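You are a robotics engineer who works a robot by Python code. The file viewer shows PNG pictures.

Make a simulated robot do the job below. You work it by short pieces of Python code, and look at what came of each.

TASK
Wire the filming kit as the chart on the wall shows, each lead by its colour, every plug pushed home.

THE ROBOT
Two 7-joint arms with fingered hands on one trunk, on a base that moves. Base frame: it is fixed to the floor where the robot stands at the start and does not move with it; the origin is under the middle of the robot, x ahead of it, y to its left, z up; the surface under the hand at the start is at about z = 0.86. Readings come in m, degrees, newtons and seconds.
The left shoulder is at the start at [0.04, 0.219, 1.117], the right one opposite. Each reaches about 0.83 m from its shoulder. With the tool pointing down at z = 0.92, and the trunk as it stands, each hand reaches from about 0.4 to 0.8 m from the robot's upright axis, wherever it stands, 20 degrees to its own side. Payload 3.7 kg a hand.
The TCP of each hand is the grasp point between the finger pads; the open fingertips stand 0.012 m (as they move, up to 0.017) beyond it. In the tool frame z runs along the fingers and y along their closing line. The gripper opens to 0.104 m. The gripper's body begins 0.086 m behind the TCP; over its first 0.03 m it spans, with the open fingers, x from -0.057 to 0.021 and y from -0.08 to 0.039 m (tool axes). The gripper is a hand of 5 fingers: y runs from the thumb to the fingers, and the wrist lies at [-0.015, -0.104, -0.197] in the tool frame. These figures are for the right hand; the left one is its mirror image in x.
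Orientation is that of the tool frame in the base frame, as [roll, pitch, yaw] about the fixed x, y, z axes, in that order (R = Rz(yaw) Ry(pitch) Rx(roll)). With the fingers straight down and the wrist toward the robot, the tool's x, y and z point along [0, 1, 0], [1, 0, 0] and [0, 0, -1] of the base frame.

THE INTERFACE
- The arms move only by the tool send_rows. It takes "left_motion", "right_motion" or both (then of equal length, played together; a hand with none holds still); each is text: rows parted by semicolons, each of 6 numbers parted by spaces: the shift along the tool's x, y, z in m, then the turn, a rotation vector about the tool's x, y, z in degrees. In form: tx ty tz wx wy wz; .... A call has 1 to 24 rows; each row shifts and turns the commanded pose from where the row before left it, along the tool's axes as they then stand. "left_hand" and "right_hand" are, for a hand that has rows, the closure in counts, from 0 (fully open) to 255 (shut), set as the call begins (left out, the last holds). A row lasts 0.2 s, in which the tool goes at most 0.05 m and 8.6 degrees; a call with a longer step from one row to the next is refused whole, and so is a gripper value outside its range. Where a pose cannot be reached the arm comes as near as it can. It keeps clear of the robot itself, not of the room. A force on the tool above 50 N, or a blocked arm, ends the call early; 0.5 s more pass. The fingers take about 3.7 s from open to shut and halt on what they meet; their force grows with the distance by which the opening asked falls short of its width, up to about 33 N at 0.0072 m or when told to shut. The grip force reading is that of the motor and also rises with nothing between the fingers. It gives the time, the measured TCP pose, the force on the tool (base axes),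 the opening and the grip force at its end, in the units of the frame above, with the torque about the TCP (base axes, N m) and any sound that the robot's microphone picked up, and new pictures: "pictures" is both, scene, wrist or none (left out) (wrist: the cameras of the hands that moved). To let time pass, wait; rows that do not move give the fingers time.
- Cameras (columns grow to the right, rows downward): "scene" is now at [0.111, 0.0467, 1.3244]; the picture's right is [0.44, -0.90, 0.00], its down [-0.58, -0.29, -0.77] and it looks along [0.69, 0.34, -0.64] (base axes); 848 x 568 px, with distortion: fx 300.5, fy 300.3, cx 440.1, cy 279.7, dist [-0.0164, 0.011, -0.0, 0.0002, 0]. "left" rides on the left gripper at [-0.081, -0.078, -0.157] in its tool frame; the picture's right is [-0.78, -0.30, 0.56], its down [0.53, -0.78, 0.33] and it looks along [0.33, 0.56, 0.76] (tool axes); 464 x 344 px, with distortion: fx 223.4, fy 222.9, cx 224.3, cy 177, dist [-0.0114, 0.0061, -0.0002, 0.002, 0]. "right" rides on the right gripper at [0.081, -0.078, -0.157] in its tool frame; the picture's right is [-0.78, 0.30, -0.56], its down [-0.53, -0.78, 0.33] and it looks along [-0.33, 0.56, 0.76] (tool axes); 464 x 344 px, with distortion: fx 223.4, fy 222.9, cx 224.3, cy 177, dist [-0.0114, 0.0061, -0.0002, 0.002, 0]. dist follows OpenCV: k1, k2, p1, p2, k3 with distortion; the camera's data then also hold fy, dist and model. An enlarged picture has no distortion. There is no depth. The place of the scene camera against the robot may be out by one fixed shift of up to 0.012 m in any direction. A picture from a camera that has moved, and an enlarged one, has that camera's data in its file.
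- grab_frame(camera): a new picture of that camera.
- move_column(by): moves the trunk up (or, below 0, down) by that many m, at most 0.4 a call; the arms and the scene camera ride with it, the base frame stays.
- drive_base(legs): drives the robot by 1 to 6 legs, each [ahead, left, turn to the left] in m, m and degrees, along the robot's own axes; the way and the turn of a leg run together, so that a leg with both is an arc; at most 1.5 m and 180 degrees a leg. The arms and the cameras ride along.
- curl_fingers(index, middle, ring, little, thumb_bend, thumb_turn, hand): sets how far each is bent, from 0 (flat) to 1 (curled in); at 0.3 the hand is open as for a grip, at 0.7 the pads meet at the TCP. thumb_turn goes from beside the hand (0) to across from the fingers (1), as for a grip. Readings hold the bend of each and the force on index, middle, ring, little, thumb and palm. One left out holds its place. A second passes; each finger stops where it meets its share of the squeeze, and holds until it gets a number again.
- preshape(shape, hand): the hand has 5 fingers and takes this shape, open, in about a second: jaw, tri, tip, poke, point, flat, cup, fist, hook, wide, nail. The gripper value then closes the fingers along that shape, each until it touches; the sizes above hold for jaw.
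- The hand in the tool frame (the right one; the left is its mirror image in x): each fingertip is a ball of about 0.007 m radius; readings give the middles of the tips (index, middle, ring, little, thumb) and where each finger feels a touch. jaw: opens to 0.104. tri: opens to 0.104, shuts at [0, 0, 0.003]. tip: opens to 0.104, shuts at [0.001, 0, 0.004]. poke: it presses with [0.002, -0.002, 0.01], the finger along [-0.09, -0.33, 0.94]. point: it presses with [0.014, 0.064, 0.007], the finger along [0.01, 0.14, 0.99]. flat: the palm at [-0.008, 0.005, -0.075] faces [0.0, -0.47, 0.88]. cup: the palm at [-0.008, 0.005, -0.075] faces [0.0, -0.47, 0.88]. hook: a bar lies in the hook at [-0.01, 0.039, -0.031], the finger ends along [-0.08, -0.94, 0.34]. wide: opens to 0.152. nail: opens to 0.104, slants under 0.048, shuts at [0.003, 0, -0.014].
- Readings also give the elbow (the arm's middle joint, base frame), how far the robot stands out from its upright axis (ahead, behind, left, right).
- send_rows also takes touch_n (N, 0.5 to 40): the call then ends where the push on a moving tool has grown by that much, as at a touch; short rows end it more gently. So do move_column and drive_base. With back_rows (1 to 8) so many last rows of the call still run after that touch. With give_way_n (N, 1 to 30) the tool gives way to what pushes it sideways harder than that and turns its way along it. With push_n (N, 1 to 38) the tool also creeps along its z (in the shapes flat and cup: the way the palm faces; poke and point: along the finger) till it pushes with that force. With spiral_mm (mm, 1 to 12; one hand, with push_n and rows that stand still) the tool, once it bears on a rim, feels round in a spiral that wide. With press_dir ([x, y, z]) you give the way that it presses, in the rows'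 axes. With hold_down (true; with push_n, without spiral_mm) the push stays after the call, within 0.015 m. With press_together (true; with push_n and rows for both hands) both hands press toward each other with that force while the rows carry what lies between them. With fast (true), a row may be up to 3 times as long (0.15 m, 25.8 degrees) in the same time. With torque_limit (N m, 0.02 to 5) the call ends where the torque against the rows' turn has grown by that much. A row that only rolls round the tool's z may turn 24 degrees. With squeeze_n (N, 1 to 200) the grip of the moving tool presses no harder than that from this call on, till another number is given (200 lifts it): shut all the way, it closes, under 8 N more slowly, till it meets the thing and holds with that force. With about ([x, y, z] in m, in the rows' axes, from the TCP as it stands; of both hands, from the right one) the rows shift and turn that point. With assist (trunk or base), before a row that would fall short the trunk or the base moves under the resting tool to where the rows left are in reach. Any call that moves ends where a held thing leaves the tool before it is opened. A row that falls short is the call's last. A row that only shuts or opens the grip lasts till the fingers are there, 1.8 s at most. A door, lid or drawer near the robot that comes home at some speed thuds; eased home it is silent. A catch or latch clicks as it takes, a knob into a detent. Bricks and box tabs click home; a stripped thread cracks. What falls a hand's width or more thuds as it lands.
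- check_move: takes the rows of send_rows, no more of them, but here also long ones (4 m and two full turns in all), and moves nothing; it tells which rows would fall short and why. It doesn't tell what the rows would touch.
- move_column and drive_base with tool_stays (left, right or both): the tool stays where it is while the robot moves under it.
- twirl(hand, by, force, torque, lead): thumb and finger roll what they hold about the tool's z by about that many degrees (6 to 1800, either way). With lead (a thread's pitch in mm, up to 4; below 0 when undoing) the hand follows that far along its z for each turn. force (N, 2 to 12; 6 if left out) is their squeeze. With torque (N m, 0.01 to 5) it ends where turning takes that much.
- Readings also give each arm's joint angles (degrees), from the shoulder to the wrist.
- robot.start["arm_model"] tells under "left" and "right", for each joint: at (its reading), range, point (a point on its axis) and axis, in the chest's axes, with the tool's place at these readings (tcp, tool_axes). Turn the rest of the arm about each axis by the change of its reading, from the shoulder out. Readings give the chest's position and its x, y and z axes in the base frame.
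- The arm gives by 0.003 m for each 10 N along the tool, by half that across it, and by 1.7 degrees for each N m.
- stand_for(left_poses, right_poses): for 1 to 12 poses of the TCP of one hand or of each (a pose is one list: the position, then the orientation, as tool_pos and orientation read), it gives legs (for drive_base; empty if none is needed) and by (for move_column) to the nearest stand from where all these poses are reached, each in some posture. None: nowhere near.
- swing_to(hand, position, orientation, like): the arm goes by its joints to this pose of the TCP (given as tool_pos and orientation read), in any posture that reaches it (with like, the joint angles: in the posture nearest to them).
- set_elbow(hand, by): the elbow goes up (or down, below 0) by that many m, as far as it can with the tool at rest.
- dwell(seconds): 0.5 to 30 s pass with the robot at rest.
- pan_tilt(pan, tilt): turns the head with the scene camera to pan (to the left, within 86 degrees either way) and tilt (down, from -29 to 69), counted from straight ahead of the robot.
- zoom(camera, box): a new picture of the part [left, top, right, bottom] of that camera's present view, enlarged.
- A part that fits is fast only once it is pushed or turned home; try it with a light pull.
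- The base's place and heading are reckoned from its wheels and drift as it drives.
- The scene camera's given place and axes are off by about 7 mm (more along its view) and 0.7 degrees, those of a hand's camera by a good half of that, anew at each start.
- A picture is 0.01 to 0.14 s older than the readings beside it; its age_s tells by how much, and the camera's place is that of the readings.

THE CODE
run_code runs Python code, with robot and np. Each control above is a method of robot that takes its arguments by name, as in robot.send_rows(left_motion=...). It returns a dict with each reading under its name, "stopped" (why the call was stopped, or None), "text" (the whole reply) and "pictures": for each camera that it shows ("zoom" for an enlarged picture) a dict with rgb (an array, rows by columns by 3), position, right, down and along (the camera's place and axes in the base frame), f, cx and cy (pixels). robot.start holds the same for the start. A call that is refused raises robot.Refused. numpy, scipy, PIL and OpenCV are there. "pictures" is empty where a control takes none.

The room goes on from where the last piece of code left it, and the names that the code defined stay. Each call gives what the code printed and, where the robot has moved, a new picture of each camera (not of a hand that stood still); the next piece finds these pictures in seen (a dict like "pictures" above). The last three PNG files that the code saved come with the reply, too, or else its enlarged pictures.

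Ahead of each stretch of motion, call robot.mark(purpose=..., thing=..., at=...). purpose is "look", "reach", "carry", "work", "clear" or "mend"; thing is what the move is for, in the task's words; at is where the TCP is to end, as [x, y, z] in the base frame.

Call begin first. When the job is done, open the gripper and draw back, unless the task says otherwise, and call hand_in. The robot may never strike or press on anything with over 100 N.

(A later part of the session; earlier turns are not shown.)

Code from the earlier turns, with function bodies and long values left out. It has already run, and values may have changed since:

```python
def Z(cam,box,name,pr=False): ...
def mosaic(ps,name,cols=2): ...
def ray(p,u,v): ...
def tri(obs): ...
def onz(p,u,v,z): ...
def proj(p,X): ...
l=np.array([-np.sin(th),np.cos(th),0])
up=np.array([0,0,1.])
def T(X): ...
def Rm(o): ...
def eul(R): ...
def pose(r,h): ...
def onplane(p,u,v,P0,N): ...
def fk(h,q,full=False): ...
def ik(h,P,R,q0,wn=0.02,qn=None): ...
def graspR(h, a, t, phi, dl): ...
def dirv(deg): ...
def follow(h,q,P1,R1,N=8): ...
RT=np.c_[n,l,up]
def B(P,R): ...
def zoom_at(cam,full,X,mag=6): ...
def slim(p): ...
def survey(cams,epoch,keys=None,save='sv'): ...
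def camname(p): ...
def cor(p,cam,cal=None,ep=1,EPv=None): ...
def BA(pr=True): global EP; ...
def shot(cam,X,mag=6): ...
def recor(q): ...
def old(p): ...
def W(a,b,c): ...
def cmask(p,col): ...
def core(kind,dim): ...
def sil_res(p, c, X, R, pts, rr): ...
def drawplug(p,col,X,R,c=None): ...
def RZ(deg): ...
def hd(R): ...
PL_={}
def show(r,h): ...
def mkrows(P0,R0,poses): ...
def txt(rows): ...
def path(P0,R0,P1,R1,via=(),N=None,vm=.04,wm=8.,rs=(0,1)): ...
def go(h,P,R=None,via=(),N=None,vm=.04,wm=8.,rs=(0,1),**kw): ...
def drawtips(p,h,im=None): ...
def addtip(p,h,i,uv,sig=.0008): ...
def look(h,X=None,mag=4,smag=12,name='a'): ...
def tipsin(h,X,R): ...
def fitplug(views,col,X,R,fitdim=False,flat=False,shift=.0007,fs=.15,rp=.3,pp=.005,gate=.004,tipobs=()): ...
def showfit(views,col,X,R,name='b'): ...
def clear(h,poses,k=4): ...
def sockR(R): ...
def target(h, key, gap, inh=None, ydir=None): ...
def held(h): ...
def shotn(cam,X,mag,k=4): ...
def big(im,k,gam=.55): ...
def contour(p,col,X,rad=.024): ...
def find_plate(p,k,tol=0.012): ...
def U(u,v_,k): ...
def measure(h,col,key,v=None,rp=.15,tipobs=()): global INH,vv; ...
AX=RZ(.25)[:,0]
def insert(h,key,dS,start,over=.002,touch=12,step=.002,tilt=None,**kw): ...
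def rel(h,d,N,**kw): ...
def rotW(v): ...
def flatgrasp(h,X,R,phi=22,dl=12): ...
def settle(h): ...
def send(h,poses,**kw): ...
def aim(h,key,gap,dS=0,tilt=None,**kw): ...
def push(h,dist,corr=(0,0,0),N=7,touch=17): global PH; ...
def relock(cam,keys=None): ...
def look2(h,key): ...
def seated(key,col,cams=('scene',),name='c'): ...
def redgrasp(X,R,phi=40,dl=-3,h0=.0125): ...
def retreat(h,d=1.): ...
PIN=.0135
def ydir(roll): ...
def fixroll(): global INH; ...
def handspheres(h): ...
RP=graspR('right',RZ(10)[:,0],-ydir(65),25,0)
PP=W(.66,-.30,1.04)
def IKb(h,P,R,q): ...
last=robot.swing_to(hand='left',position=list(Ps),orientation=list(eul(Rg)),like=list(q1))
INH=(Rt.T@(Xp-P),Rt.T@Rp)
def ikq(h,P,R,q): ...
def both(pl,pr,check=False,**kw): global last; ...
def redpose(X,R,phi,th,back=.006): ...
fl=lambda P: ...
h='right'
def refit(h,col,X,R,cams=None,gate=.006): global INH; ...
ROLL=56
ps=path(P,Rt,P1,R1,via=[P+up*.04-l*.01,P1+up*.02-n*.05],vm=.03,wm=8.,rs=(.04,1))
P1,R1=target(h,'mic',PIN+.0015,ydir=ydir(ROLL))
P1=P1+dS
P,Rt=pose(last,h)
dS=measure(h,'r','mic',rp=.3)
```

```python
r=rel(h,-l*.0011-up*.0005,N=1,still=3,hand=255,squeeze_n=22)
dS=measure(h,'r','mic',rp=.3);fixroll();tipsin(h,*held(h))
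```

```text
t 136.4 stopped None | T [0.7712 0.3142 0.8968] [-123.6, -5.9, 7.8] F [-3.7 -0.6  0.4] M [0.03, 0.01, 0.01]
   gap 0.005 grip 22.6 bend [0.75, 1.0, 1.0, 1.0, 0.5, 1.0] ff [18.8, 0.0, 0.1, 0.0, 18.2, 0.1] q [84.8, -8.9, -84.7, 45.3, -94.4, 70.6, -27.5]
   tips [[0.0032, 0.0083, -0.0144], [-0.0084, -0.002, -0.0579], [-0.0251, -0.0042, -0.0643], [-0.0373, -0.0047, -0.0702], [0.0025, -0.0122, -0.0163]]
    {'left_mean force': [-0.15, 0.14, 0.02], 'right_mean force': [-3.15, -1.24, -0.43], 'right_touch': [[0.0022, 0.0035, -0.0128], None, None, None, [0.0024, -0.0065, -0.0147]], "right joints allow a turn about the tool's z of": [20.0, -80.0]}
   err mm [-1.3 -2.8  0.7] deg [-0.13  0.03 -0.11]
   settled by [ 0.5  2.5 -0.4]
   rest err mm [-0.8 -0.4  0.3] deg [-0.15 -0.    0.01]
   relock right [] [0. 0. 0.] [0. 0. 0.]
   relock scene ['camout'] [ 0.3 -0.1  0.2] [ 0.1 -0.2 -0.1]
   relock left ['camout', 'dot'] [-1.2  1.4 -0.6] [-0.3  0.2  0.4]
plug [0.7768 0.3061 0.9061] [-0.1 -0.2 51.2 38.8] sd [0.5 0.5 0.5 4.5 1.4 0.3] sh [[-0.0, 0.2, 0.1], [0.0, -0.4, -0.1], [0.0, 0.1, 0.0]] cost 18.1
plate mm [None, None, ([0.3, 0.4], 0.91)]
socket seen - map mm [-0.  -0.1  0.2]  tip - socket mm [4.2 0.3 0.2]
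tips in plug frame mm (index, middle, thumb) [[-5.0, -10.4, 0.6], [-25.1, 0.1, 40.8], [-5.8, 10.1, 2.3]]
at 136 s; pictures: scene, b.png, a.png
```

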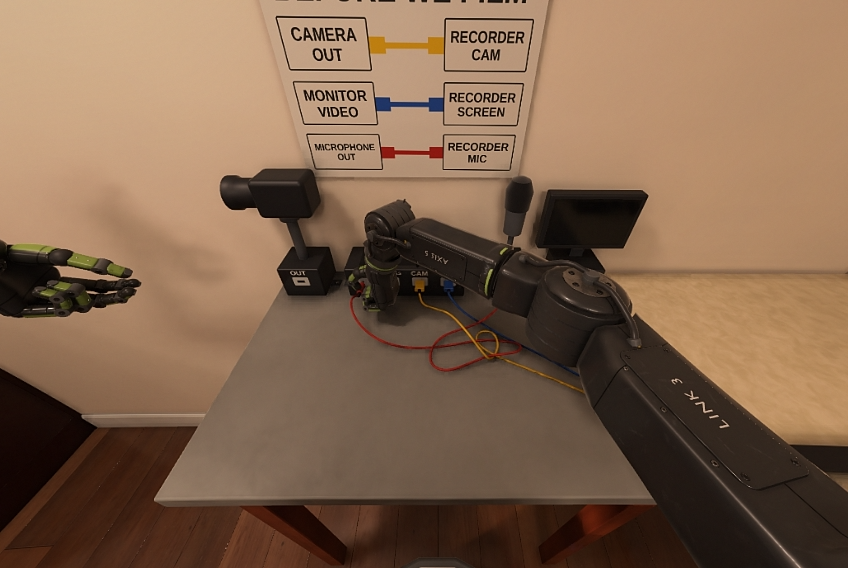

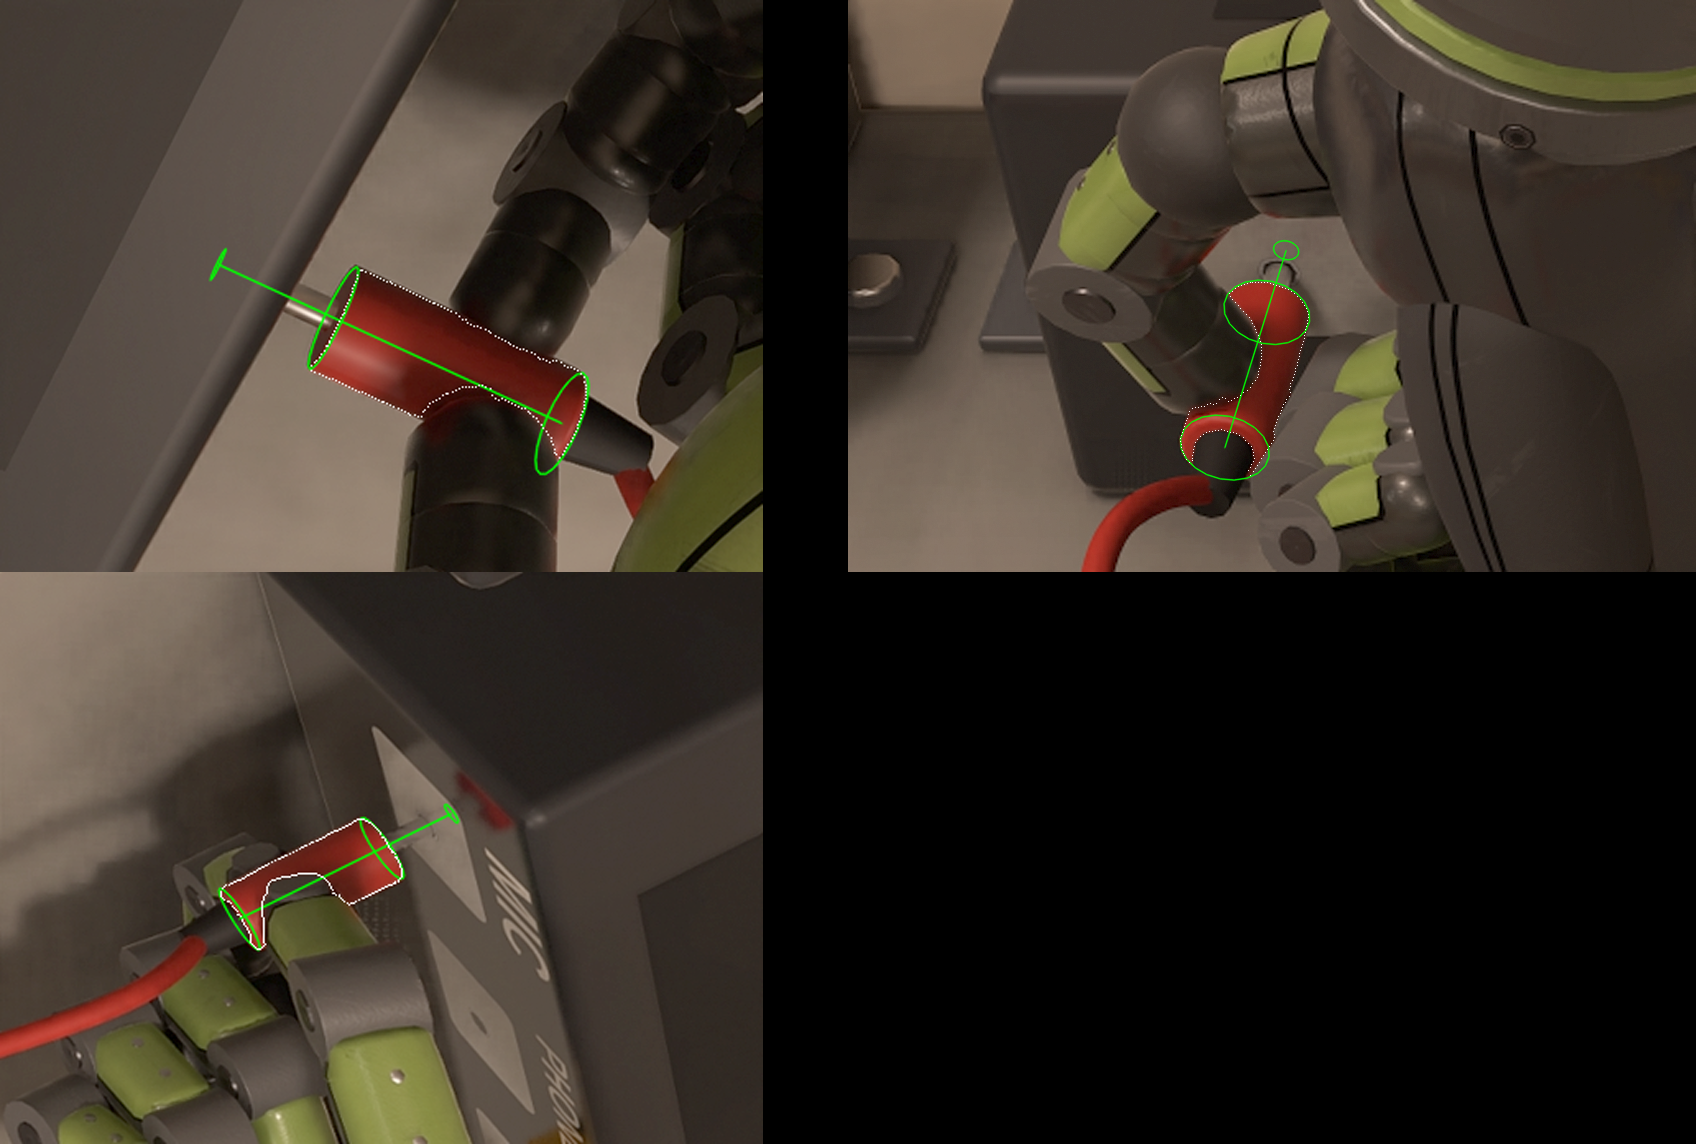

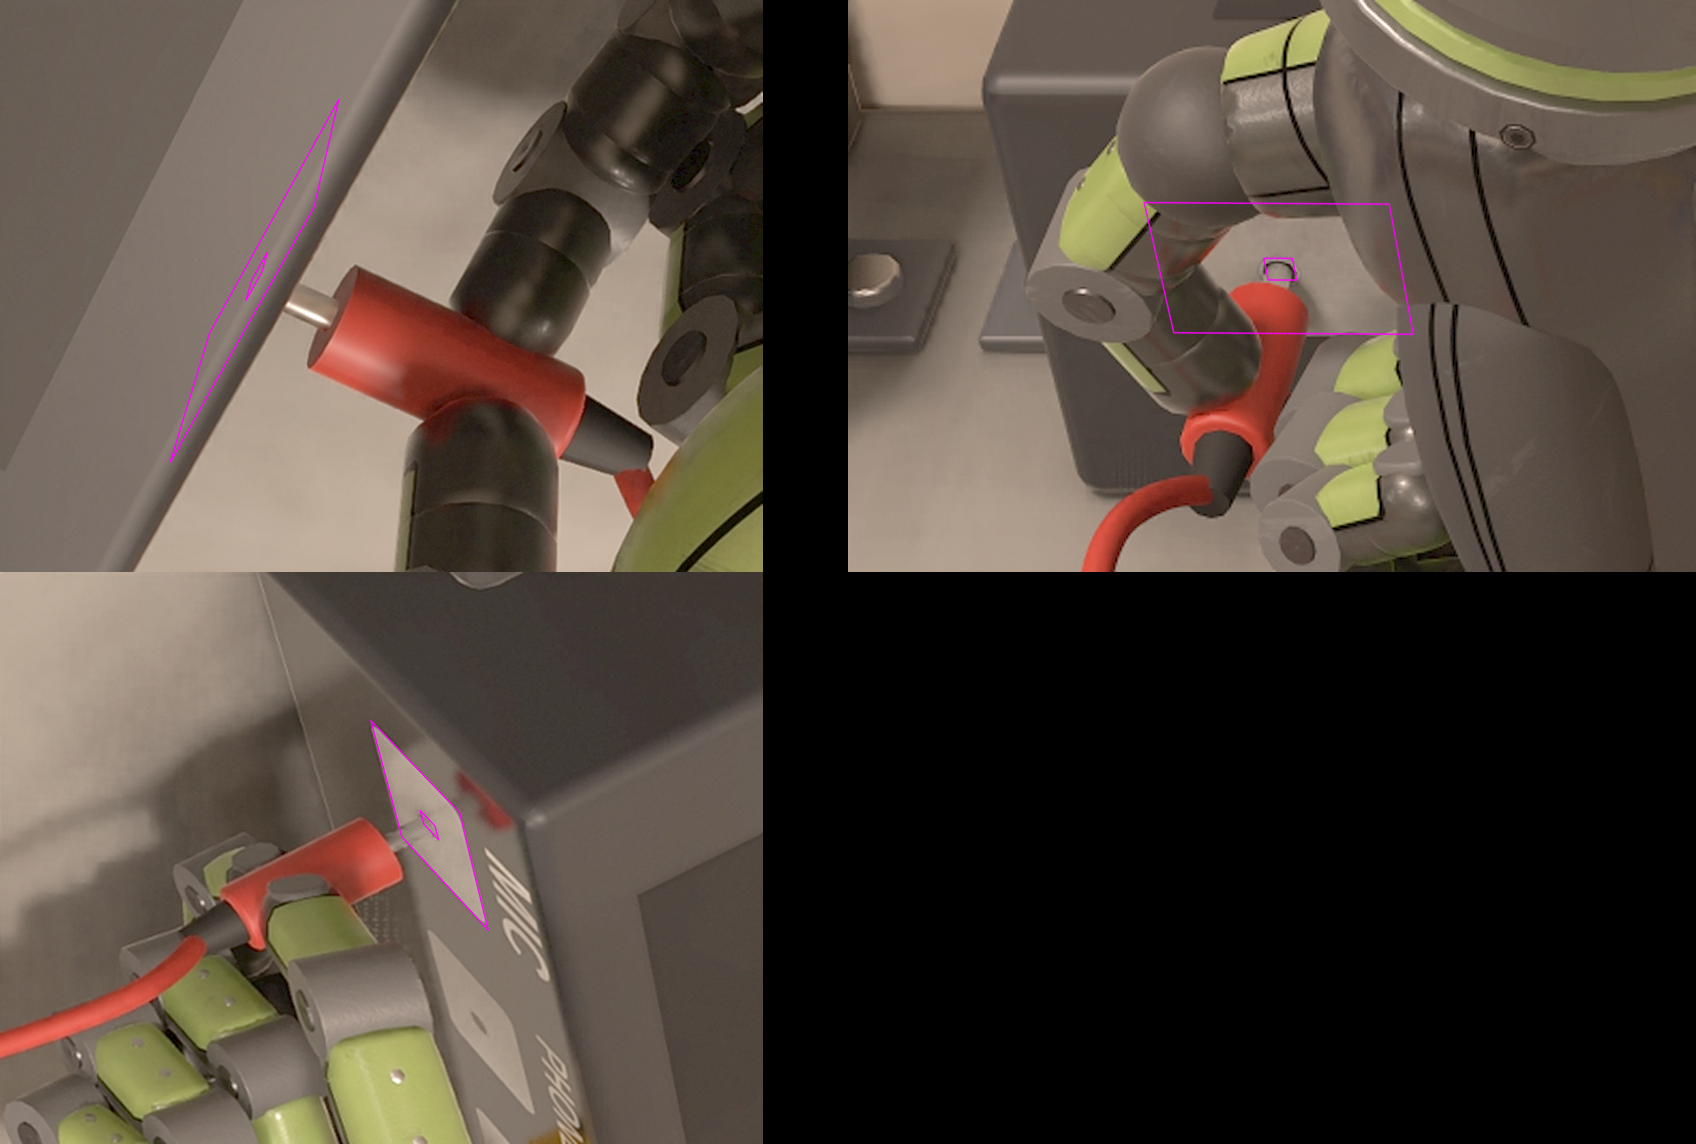

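```python
r=push(h,.0155,(0,0,0),N=7,touch=15)
dS=measure(h,'r','mic',rp=.3);fixroll();tipsin(h,*held(h))
```

```text
t 138.3 stopped None | T [0.7825 0.3152 0.8949] [-123.2, -5.9, 7.9] F [-14.   -3.2  -1.4] M [0.05, -0.03, -0.2]
   gap 0.0051 grip 21.8 bend [0.75, 1.0, 1.0, 1.0, 0.5, 1.0] ff [20.6, 0.1, 0.0, 0.1, 18.4, 0.0] q [84.7, -11.7, -83.9, 38.0, -93.3, 70.4, -32.5]
   tips [[0.0032, 0.0083, -0.0144], [-0.0084, -0.002, -0.0579], [-0.0251, -0.0042, -0.0643], [-0.0373, -0.0047, -0.0702], [0.0003, -0.0123, -0.0161]]
    {'right_touch': [[0.0031, 0.0042, -0.0125], None, None, None, [0.0013, -0.0063, -0.0147]], "right joints allow a turn about the tool's z of": [10.0, -80.0], 'heard': 'snap'}
   err mm [-4.8 -1.6 -1.5] deg [ 0.42 -0.04  0.01]
   settled by [1.1 2.8 0.9]
   rest err mm [-3.7  1.2 -0.6] deg [ 0.36 -0.15  0.2 ]
   relock right [] [0. 0. 0.] [0. 0. 0.]
   relock scene ['camout'] [ 0.3 -0.2  0.2] [ 0.  -0.2 -0.2]
   relock left ['camout', 'dot'] [-1.6  0.8 -0.5] [-0.5  0.3  0.4]
plug [0.7866 0.3065 0.9055] [-0.3  1.  53.1 36.8] sd [0.5 0.5 0.5 5.7 1.8 0.4] sh [[0.4, 0.7, 0.1], [0.0, -0.5, -0.2], [-0.4, -0.1, 0.1]] cost 19.8
plate mm [None, None, ([0.1, -0.1], 0.79)]
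socket seen - map mm [ 0.  0. -0.]  tip - socket mm [13.9  0.4  0.5]
tips in plug frame mm (index, middle, thumb) [[-3.0, -10.0, -0.1], [-22.4, 0.7, 40.4], [-5.7, 10.7, 1.0]]
at 138 s; pictures: scene, right, b.png, a.png
```

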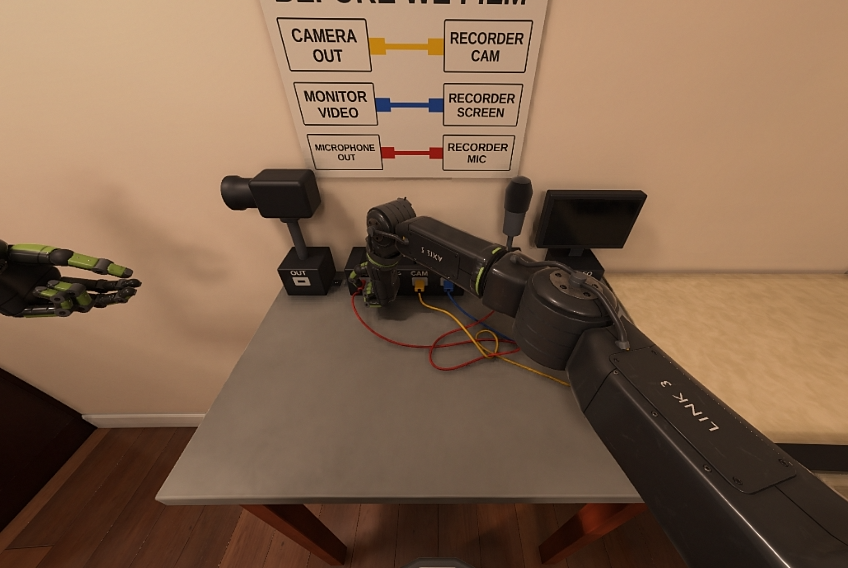

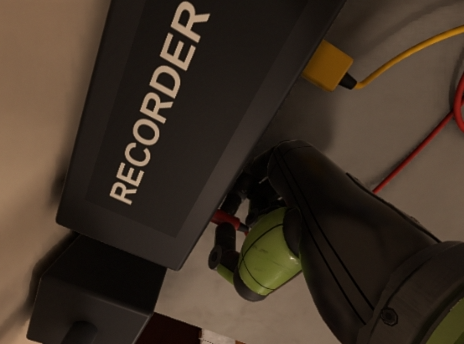

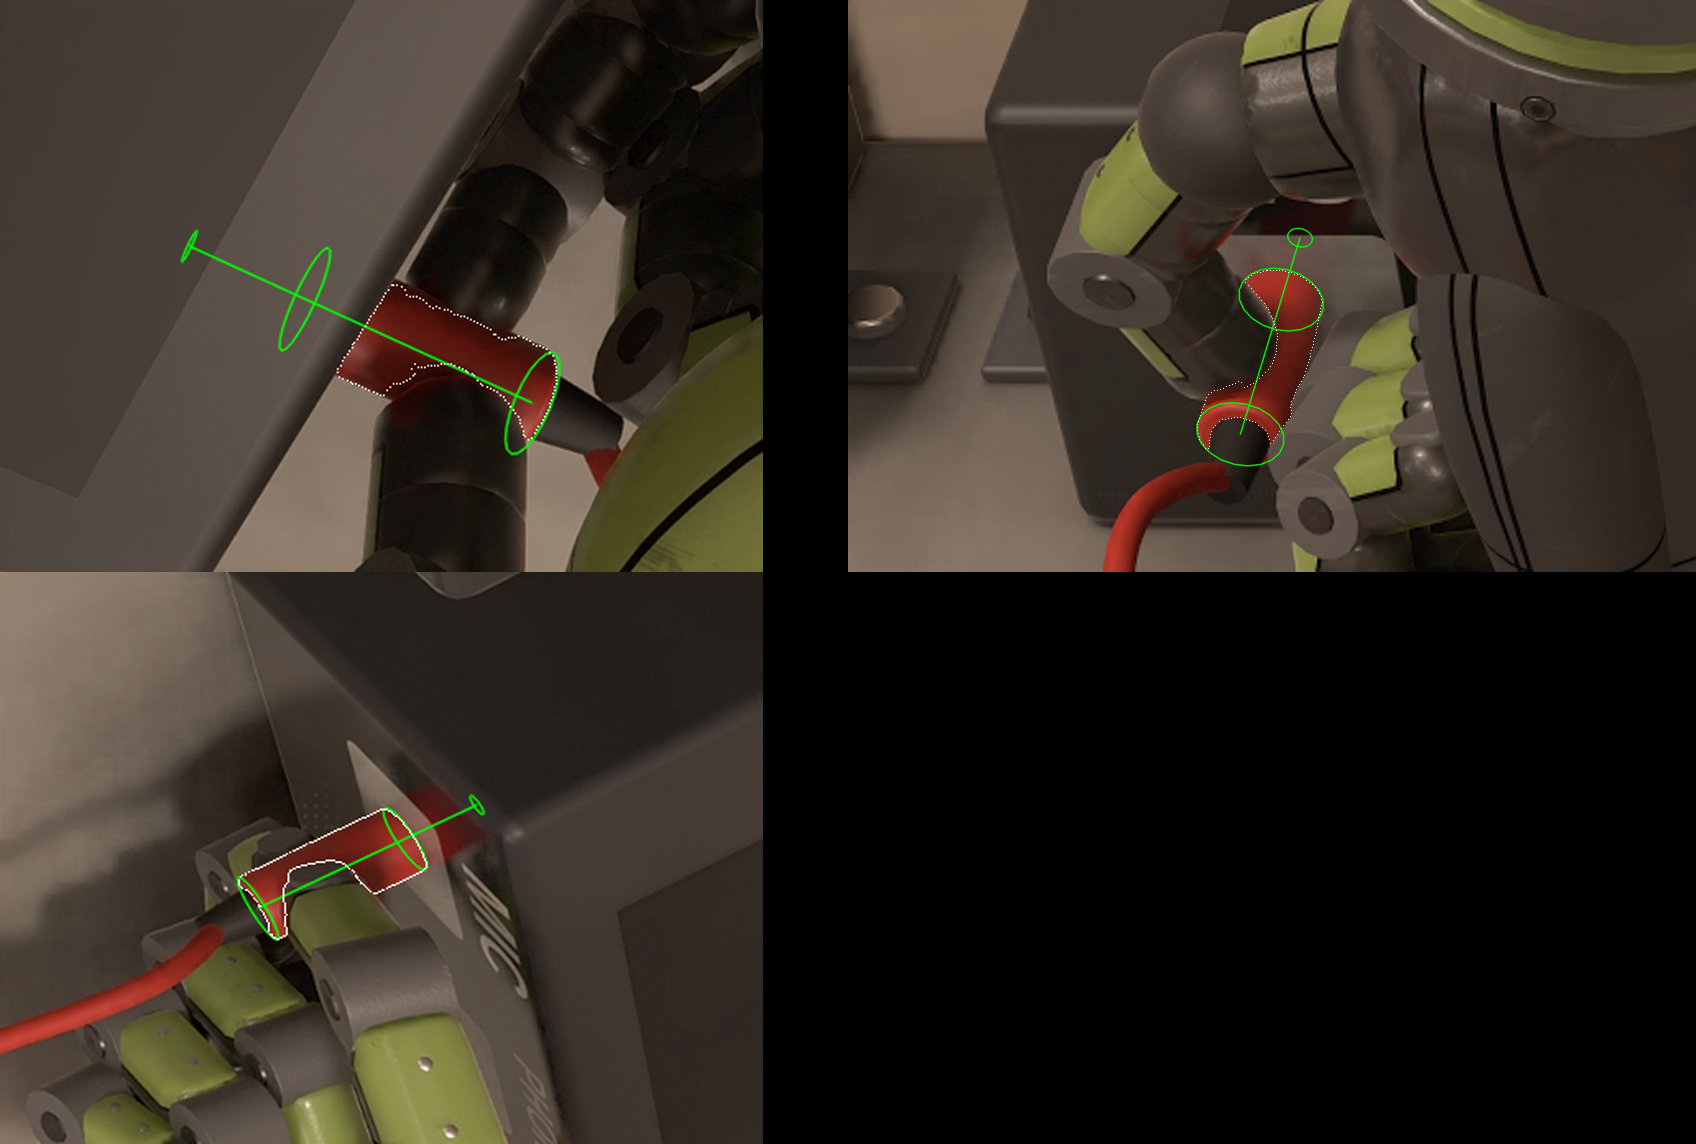

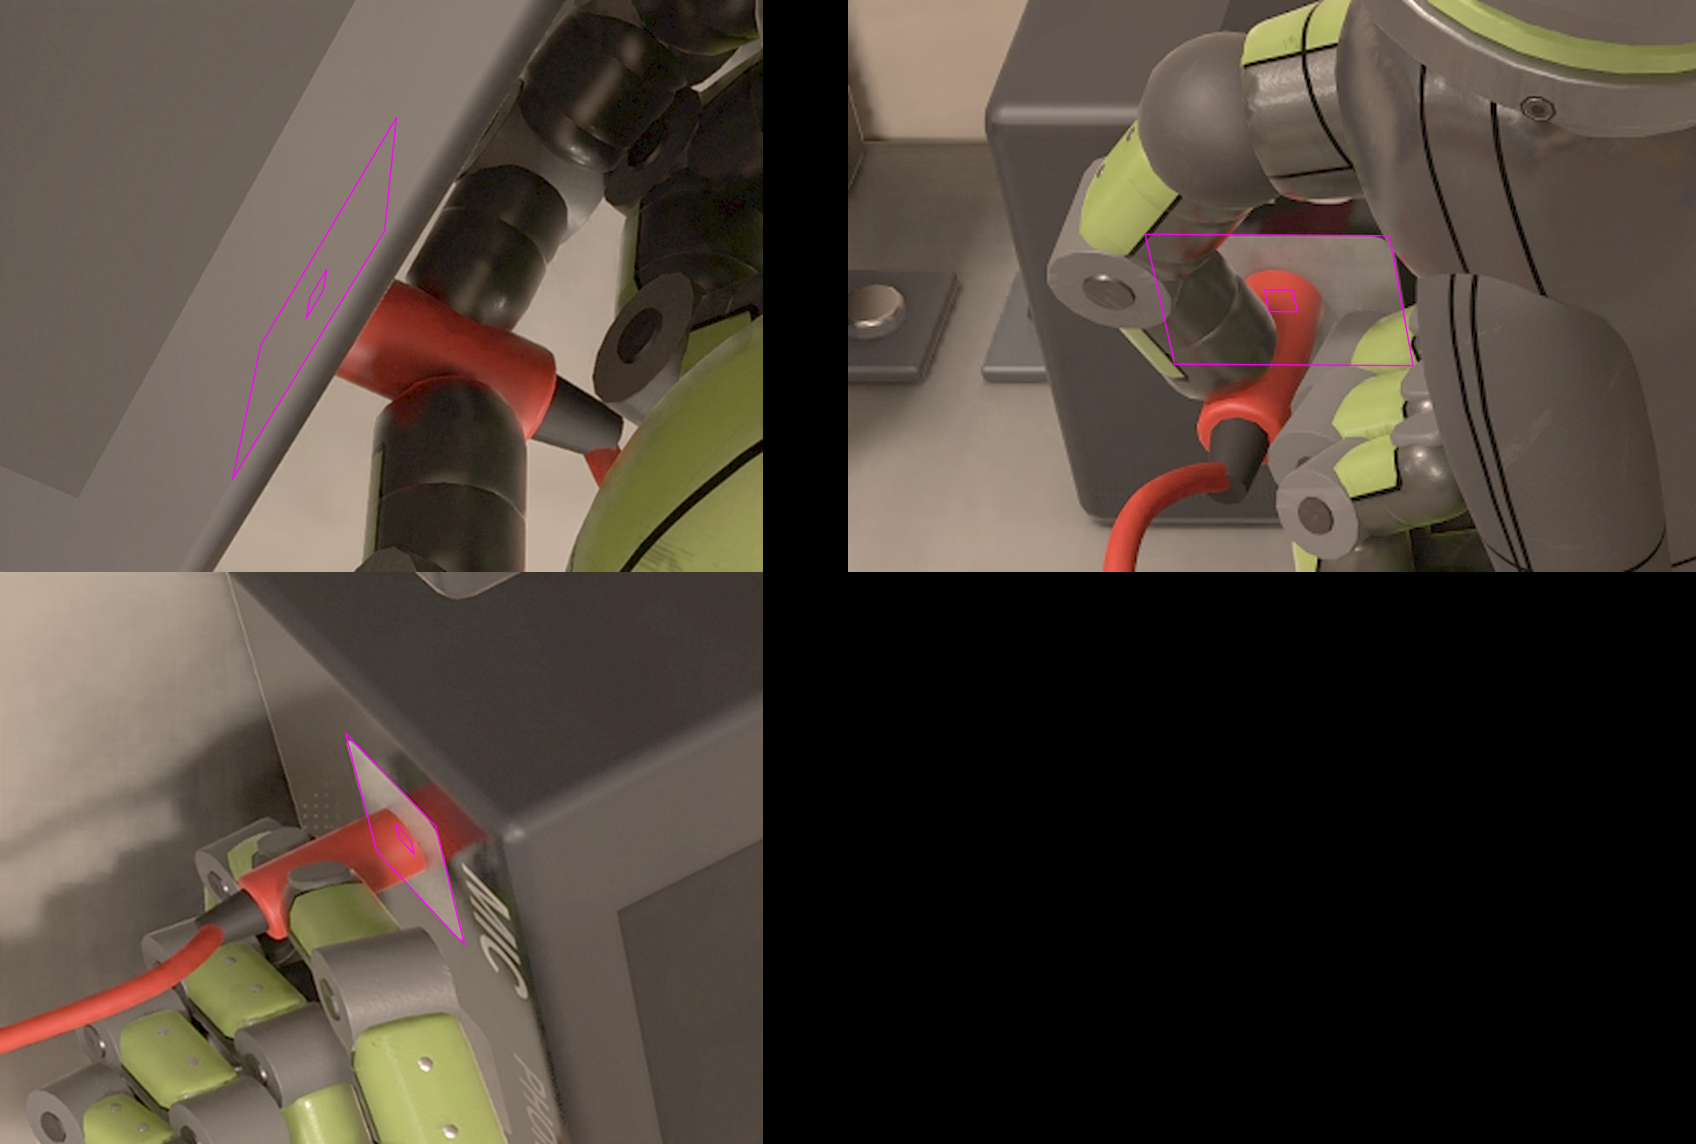

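```python
r=rel(h,-AX*.0093,N=3,still=2)
print(T(np.array(last['right_mean force'])))
dS=measure(h,'r','mic',rp=.3);fixroll();tipsin(h,*held(h))
```

```text
t 139.8 stopped None | T [0.7817 0.3144 0.8955] [-123.2, -6.0, 8.0] F [ 0.2 -0.3  0.7] M [-0.01, -0.03, 0.0]
   gap 0.0047 grip 9.6 bend [0.75, 1.0, 1.0, 1.0, 0.5, 1.0] ff [10.2, 0.0, 0.0, 0.0, 11.6, 0.1] q [84.7, -9.7, -84.3, 42.4, -94.0, 70.1, -29.8]
   tips [[0.0032, 0.0083, -0.0144], [-0.0081, -0.002, -0.0592], [-0.0249, -0.0043, -0.0666], [-0.0363, -0.0054, -0.0704], [0.0046, -0.013, -0.0157]]
    {'left_mean force': [-0.01, -0.26, 0.15], 'right_mean force': [0.21, 1.03, 0.7], 'right_touch': [[0.0042, 0.0037, -0.0132], None, None, None, [0.0026, -0.0084, -0.0139]], "right joints allow a turn about the tool's z of": [10.0, -80.0]}
   err mm [ 7.4 -3.6 -0.3] deg [ 0.04  0.01 -0.09]
   settled by [-2.   1.1  0.4]
   rest err mm [ 5.4 -2.5  0.1] deg [ 0.2  -0.22 -0.06]
[0.5212 0.9129 0.7   ]
   relock right [] [0. 0. 0.] [0. 0. 0.]
   relock scene ['camout'] [ 0.2 -0.1  0.2] [ 0.1 -0.2 -0.1]
   relock left ['camout', 'dot'] [-1.1  0.6 -0.3] [-0.4  0.2  0.4]
plug [0.786  0.3059 0.9056] [ 0.4  0.8 53.9 36.1] sd [0.5 0.5 0.5 4.9 1.6 0.3] sh [[-0.2, -0.2, -0.1], [0.1, -0.2, 0.2], [0.1, 0.4, -0.1]] cost 19.2
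plate mm [None, None, ([-0.1, -0.2], 0.76)]
socket seen - map mm [ 0.   0.1 -0.1]  tip - socket mm [13.3  0.1  0.5]
tips in plug frame mm (index, middle, thumb) [[-6.4, -11.0, 1.4], [-26.4, -0.3, 43.0], [-4.8, 10.2, 3.0]]
at 140 s; pictures: scene, b.png, a.png
```

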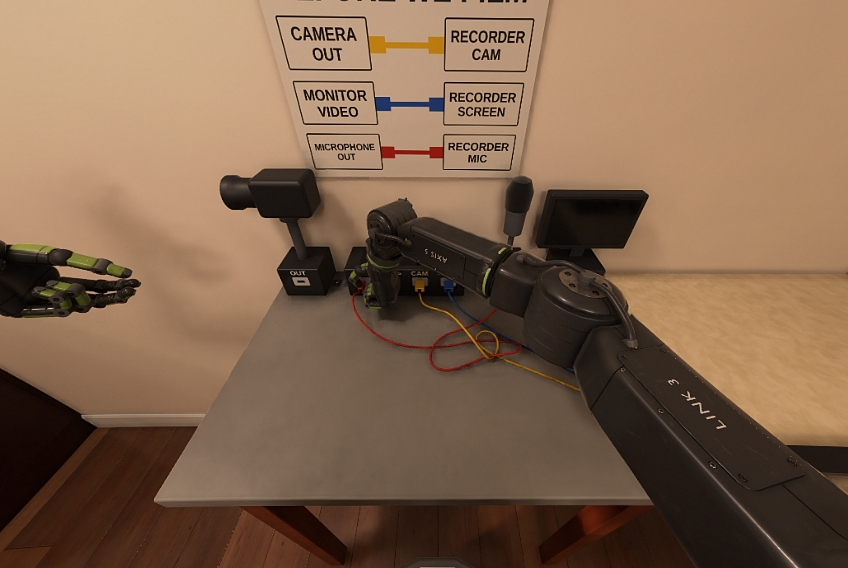

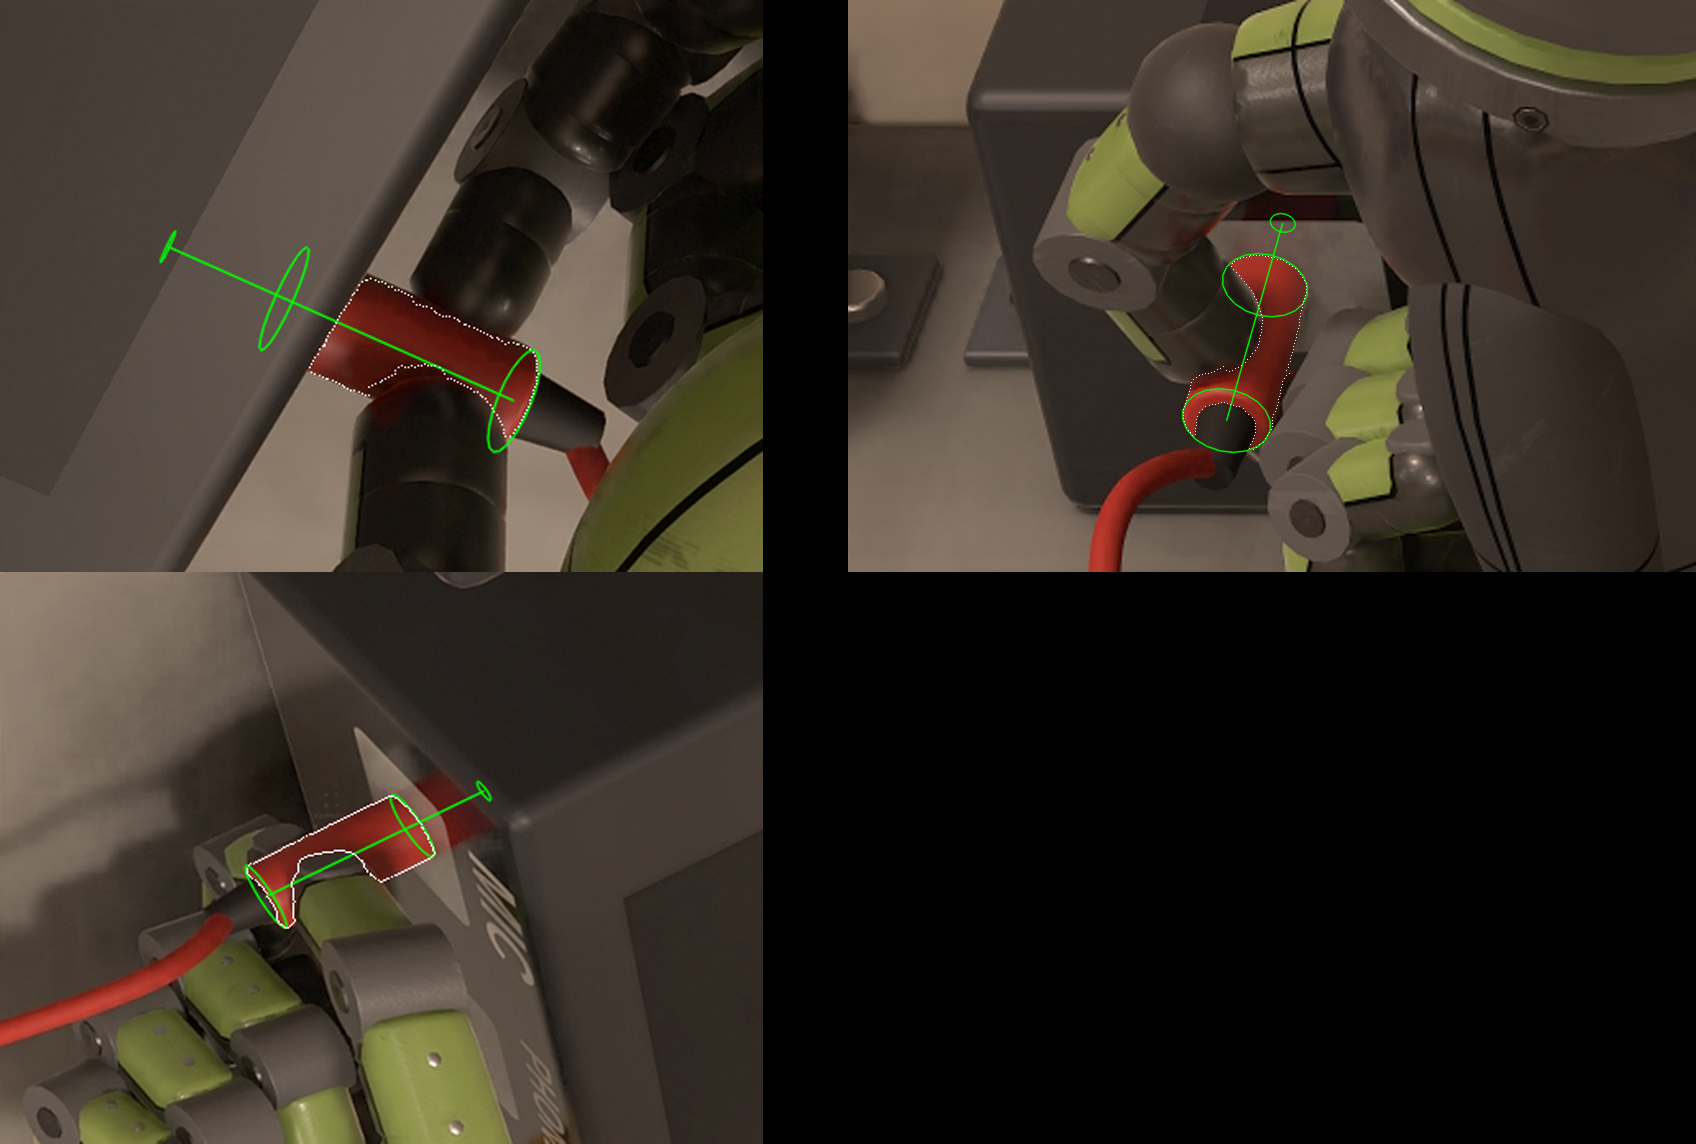

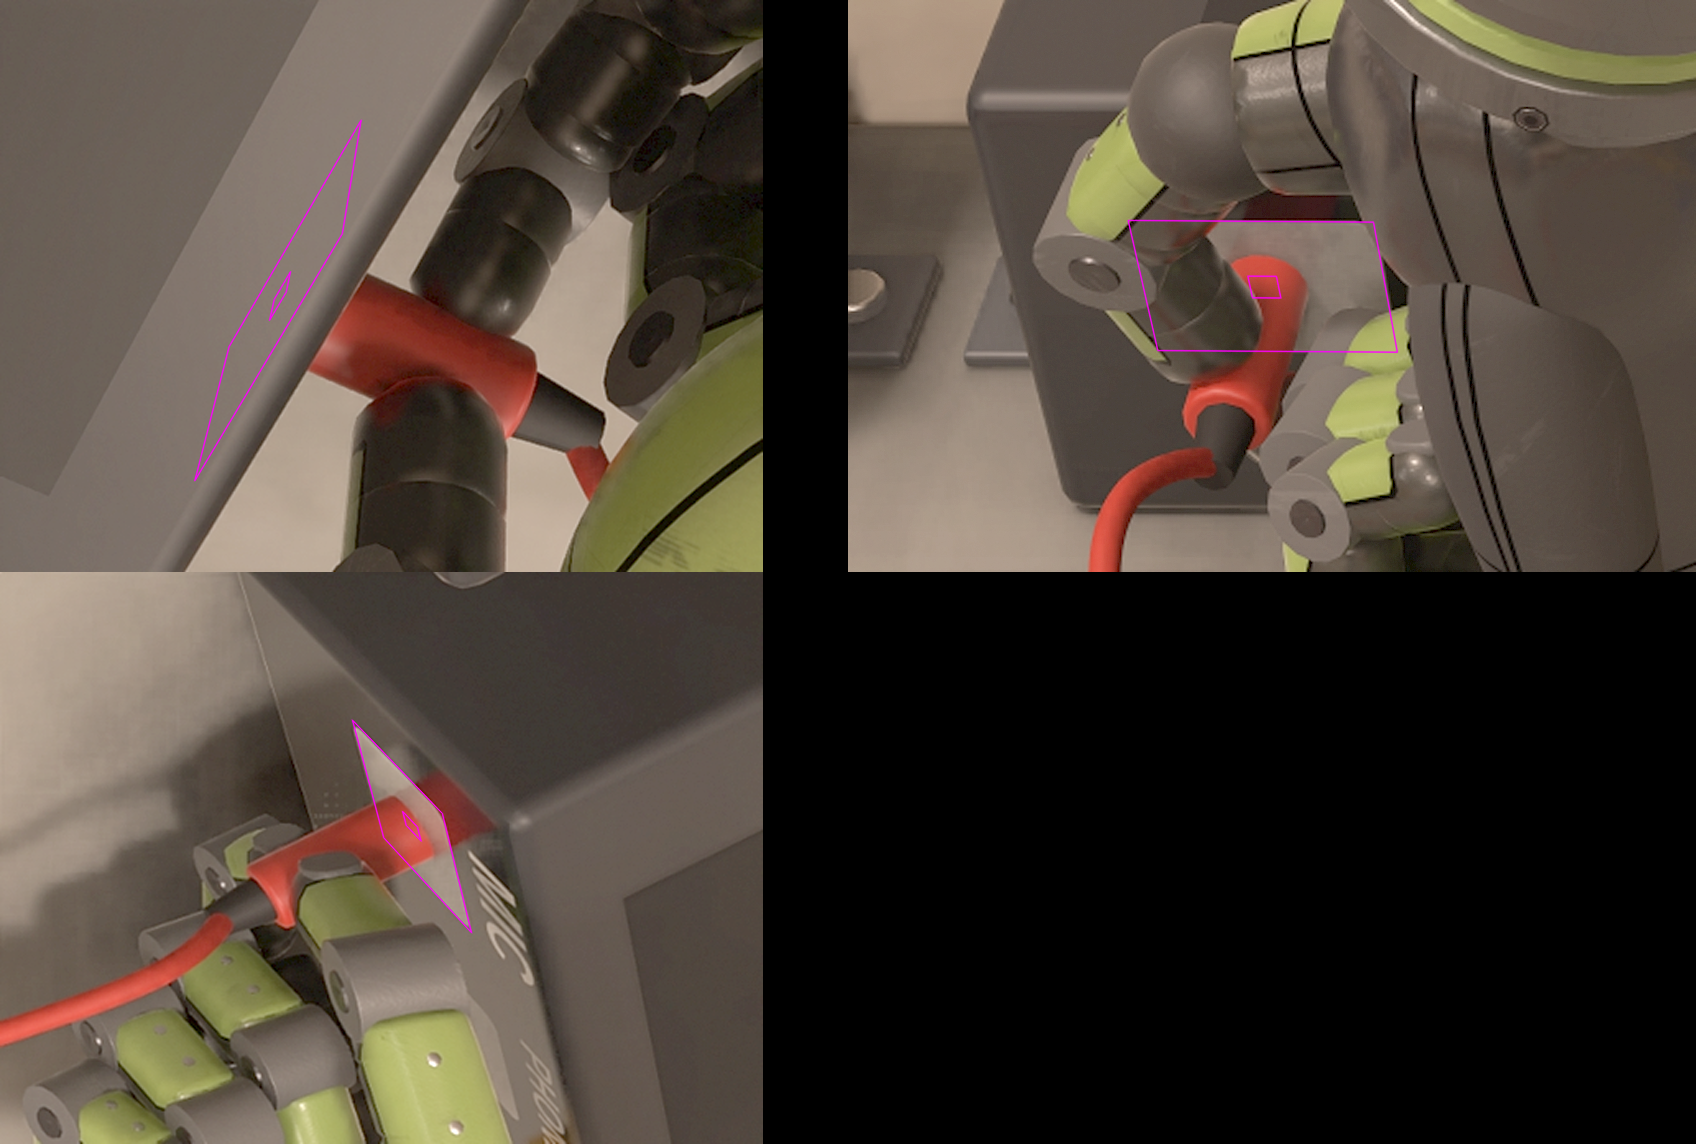

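```python
r=rel(h,-AX*.0019,N=1,still=2)
print(T(np.array(last['right_mean force'])))
dS=measure(h,'r','mic',rp=.3)
P,Rt=pose(last,h)
rr_=[(P+RT@np.array(d),Rt) for d in([-.002,-.008,.0058],[-.007,-.019,.016],[-.018,-.028,.036])]
clear(h,rr_,6)
pr=path(*rr_[-1],PP,RP,via=[rr_[-1][0]+RT@np.array([-.05,-.02,.08]),W(.66,.1,1.04)],vm=.046)
clear(h,pr,5)
Xy,Ry_=PL_['yB'];print(proj(cor(robot.grab_frame(camera='scene')['pictures']['scene'],'scene'),Xy))
Pg,Rg=flatgrasp('left',Xy,Ry_,phi=22.5,dl=11);Pg=Pg-Ry_[:,0]*.0025;Ppre=Pg+up*.032
pl=path(*pose(last,'left'),Ppre,Rg,via=[W(.6,.2,1.04),W(.51,-.15,1.02)],vm=.046,rs=(0,.92))
clear('left',pl,5)
both([pose(last,'left')]*3+pl,rr_+pr,check=True)
```

```text
t 140.9 stopped None | T [0.7794 0.3147 0.8957] [-123.2, -6.0, 8.0] F [4.5 1.5 0.4] M [0.0, 0.03, 0.08]
   gap 0.0043 grip 22.4 bend [0.75, 1.0, 1.0, 1.0, 0.5, 1.0] ff [18.0, 0.0, 0.1, 0.0, 18.5, 0.0] q [84.8, -9.3, -84.4, 43.5, -94.1, 70.2, -29.1]
   tips [[0.0042, 0.0069, -0.0136], [-0.0081, -0.002, -0.0592], [-0.0249, -0.0043, -0.0666], [-0.0363, -0.0054, -0.0704], [0.0046, -0.013, -0.0157]]
    {'left_mean force': [0.03, -0.07, -0.1], 'right_mean force': [3.15, 2.39, -0.26], 'right_touch': [[0.0038, 0.0029, -0.0122], None, None, None, [0.0046, -0.0082, -0.013]], "right joints allow a turn about the tool's z of": [20.0, -80.0]}
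   err mm [ 1.6 -0.7 -0.2] deg [-0.16  0.23 -0.02]
   settled by [1.6 0.9 1.1]
   rest err mm [3.2 0.2 0.9] deg [-0.12  0.02 -0.08]
[ 3.7389  1.2866 -0.26  ]
   relock right [] [0. 0. 0.] [0. 0. 0.]
   relock scene ['camout'] [ 0.2 -0.1  0.2] [ 0.1 -0.2 -0.1]
   relock left ['camout', 'dot'] [-1.1  0.8 -0.4] [-0.5  0.2  0.8]
plug [0.7861 0.306  0.9061] [ 0.5 -0.2 54.5 35.5] sd [0.6 0.5 0.6 4.8 1.6 0.3] sh [[-0.1, 0.2, 0.1], [0.0, -0.5, -0.1], [0.0, 0.3, -0.0]] cost 20.4
plate mm [None, None, ([0.0, -0.3], 0.76)]
socket seen - map mm [ 0.1  0.1 -0.1]  tip - socket mm [13.4  0.3  0.6]
clearance [(('index', 'rec'), (0.01, 0)), (('thumb', 'rec'), (0.013, 0)), (('index', 'yplug'), (0.0154, 1)), (('index', 'table'), (0.0219, 0)), (('middle', 'rec'), (0.0252, 0)), (('knuckles', 'yplug'), (0.0285, 1))]
clearance [(('index', 'yplug'), (0.0302, 0)), (('index', 'rec'), (0.0403, 0)), (('middle', 'yplug'), (0.056, 0)), (('middle', 'rec'), (0.0567, 0)), (('knuckles', 'yplug'), (0.0606, 0))]
[657.0906 437.9925]
clearance [(('thumb', 'table'), (0.0504, 20)), (('middle', 'table'), (0.0512, 20)), (('ring', 'table'), (0.0562, 20)), (('index', 'table'), (0.0597, 20)), (('pip', 'table'), (0.0703, 20))]
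24 every row is in reach
at 141 s; pictures: scene, b.png, a.png
```

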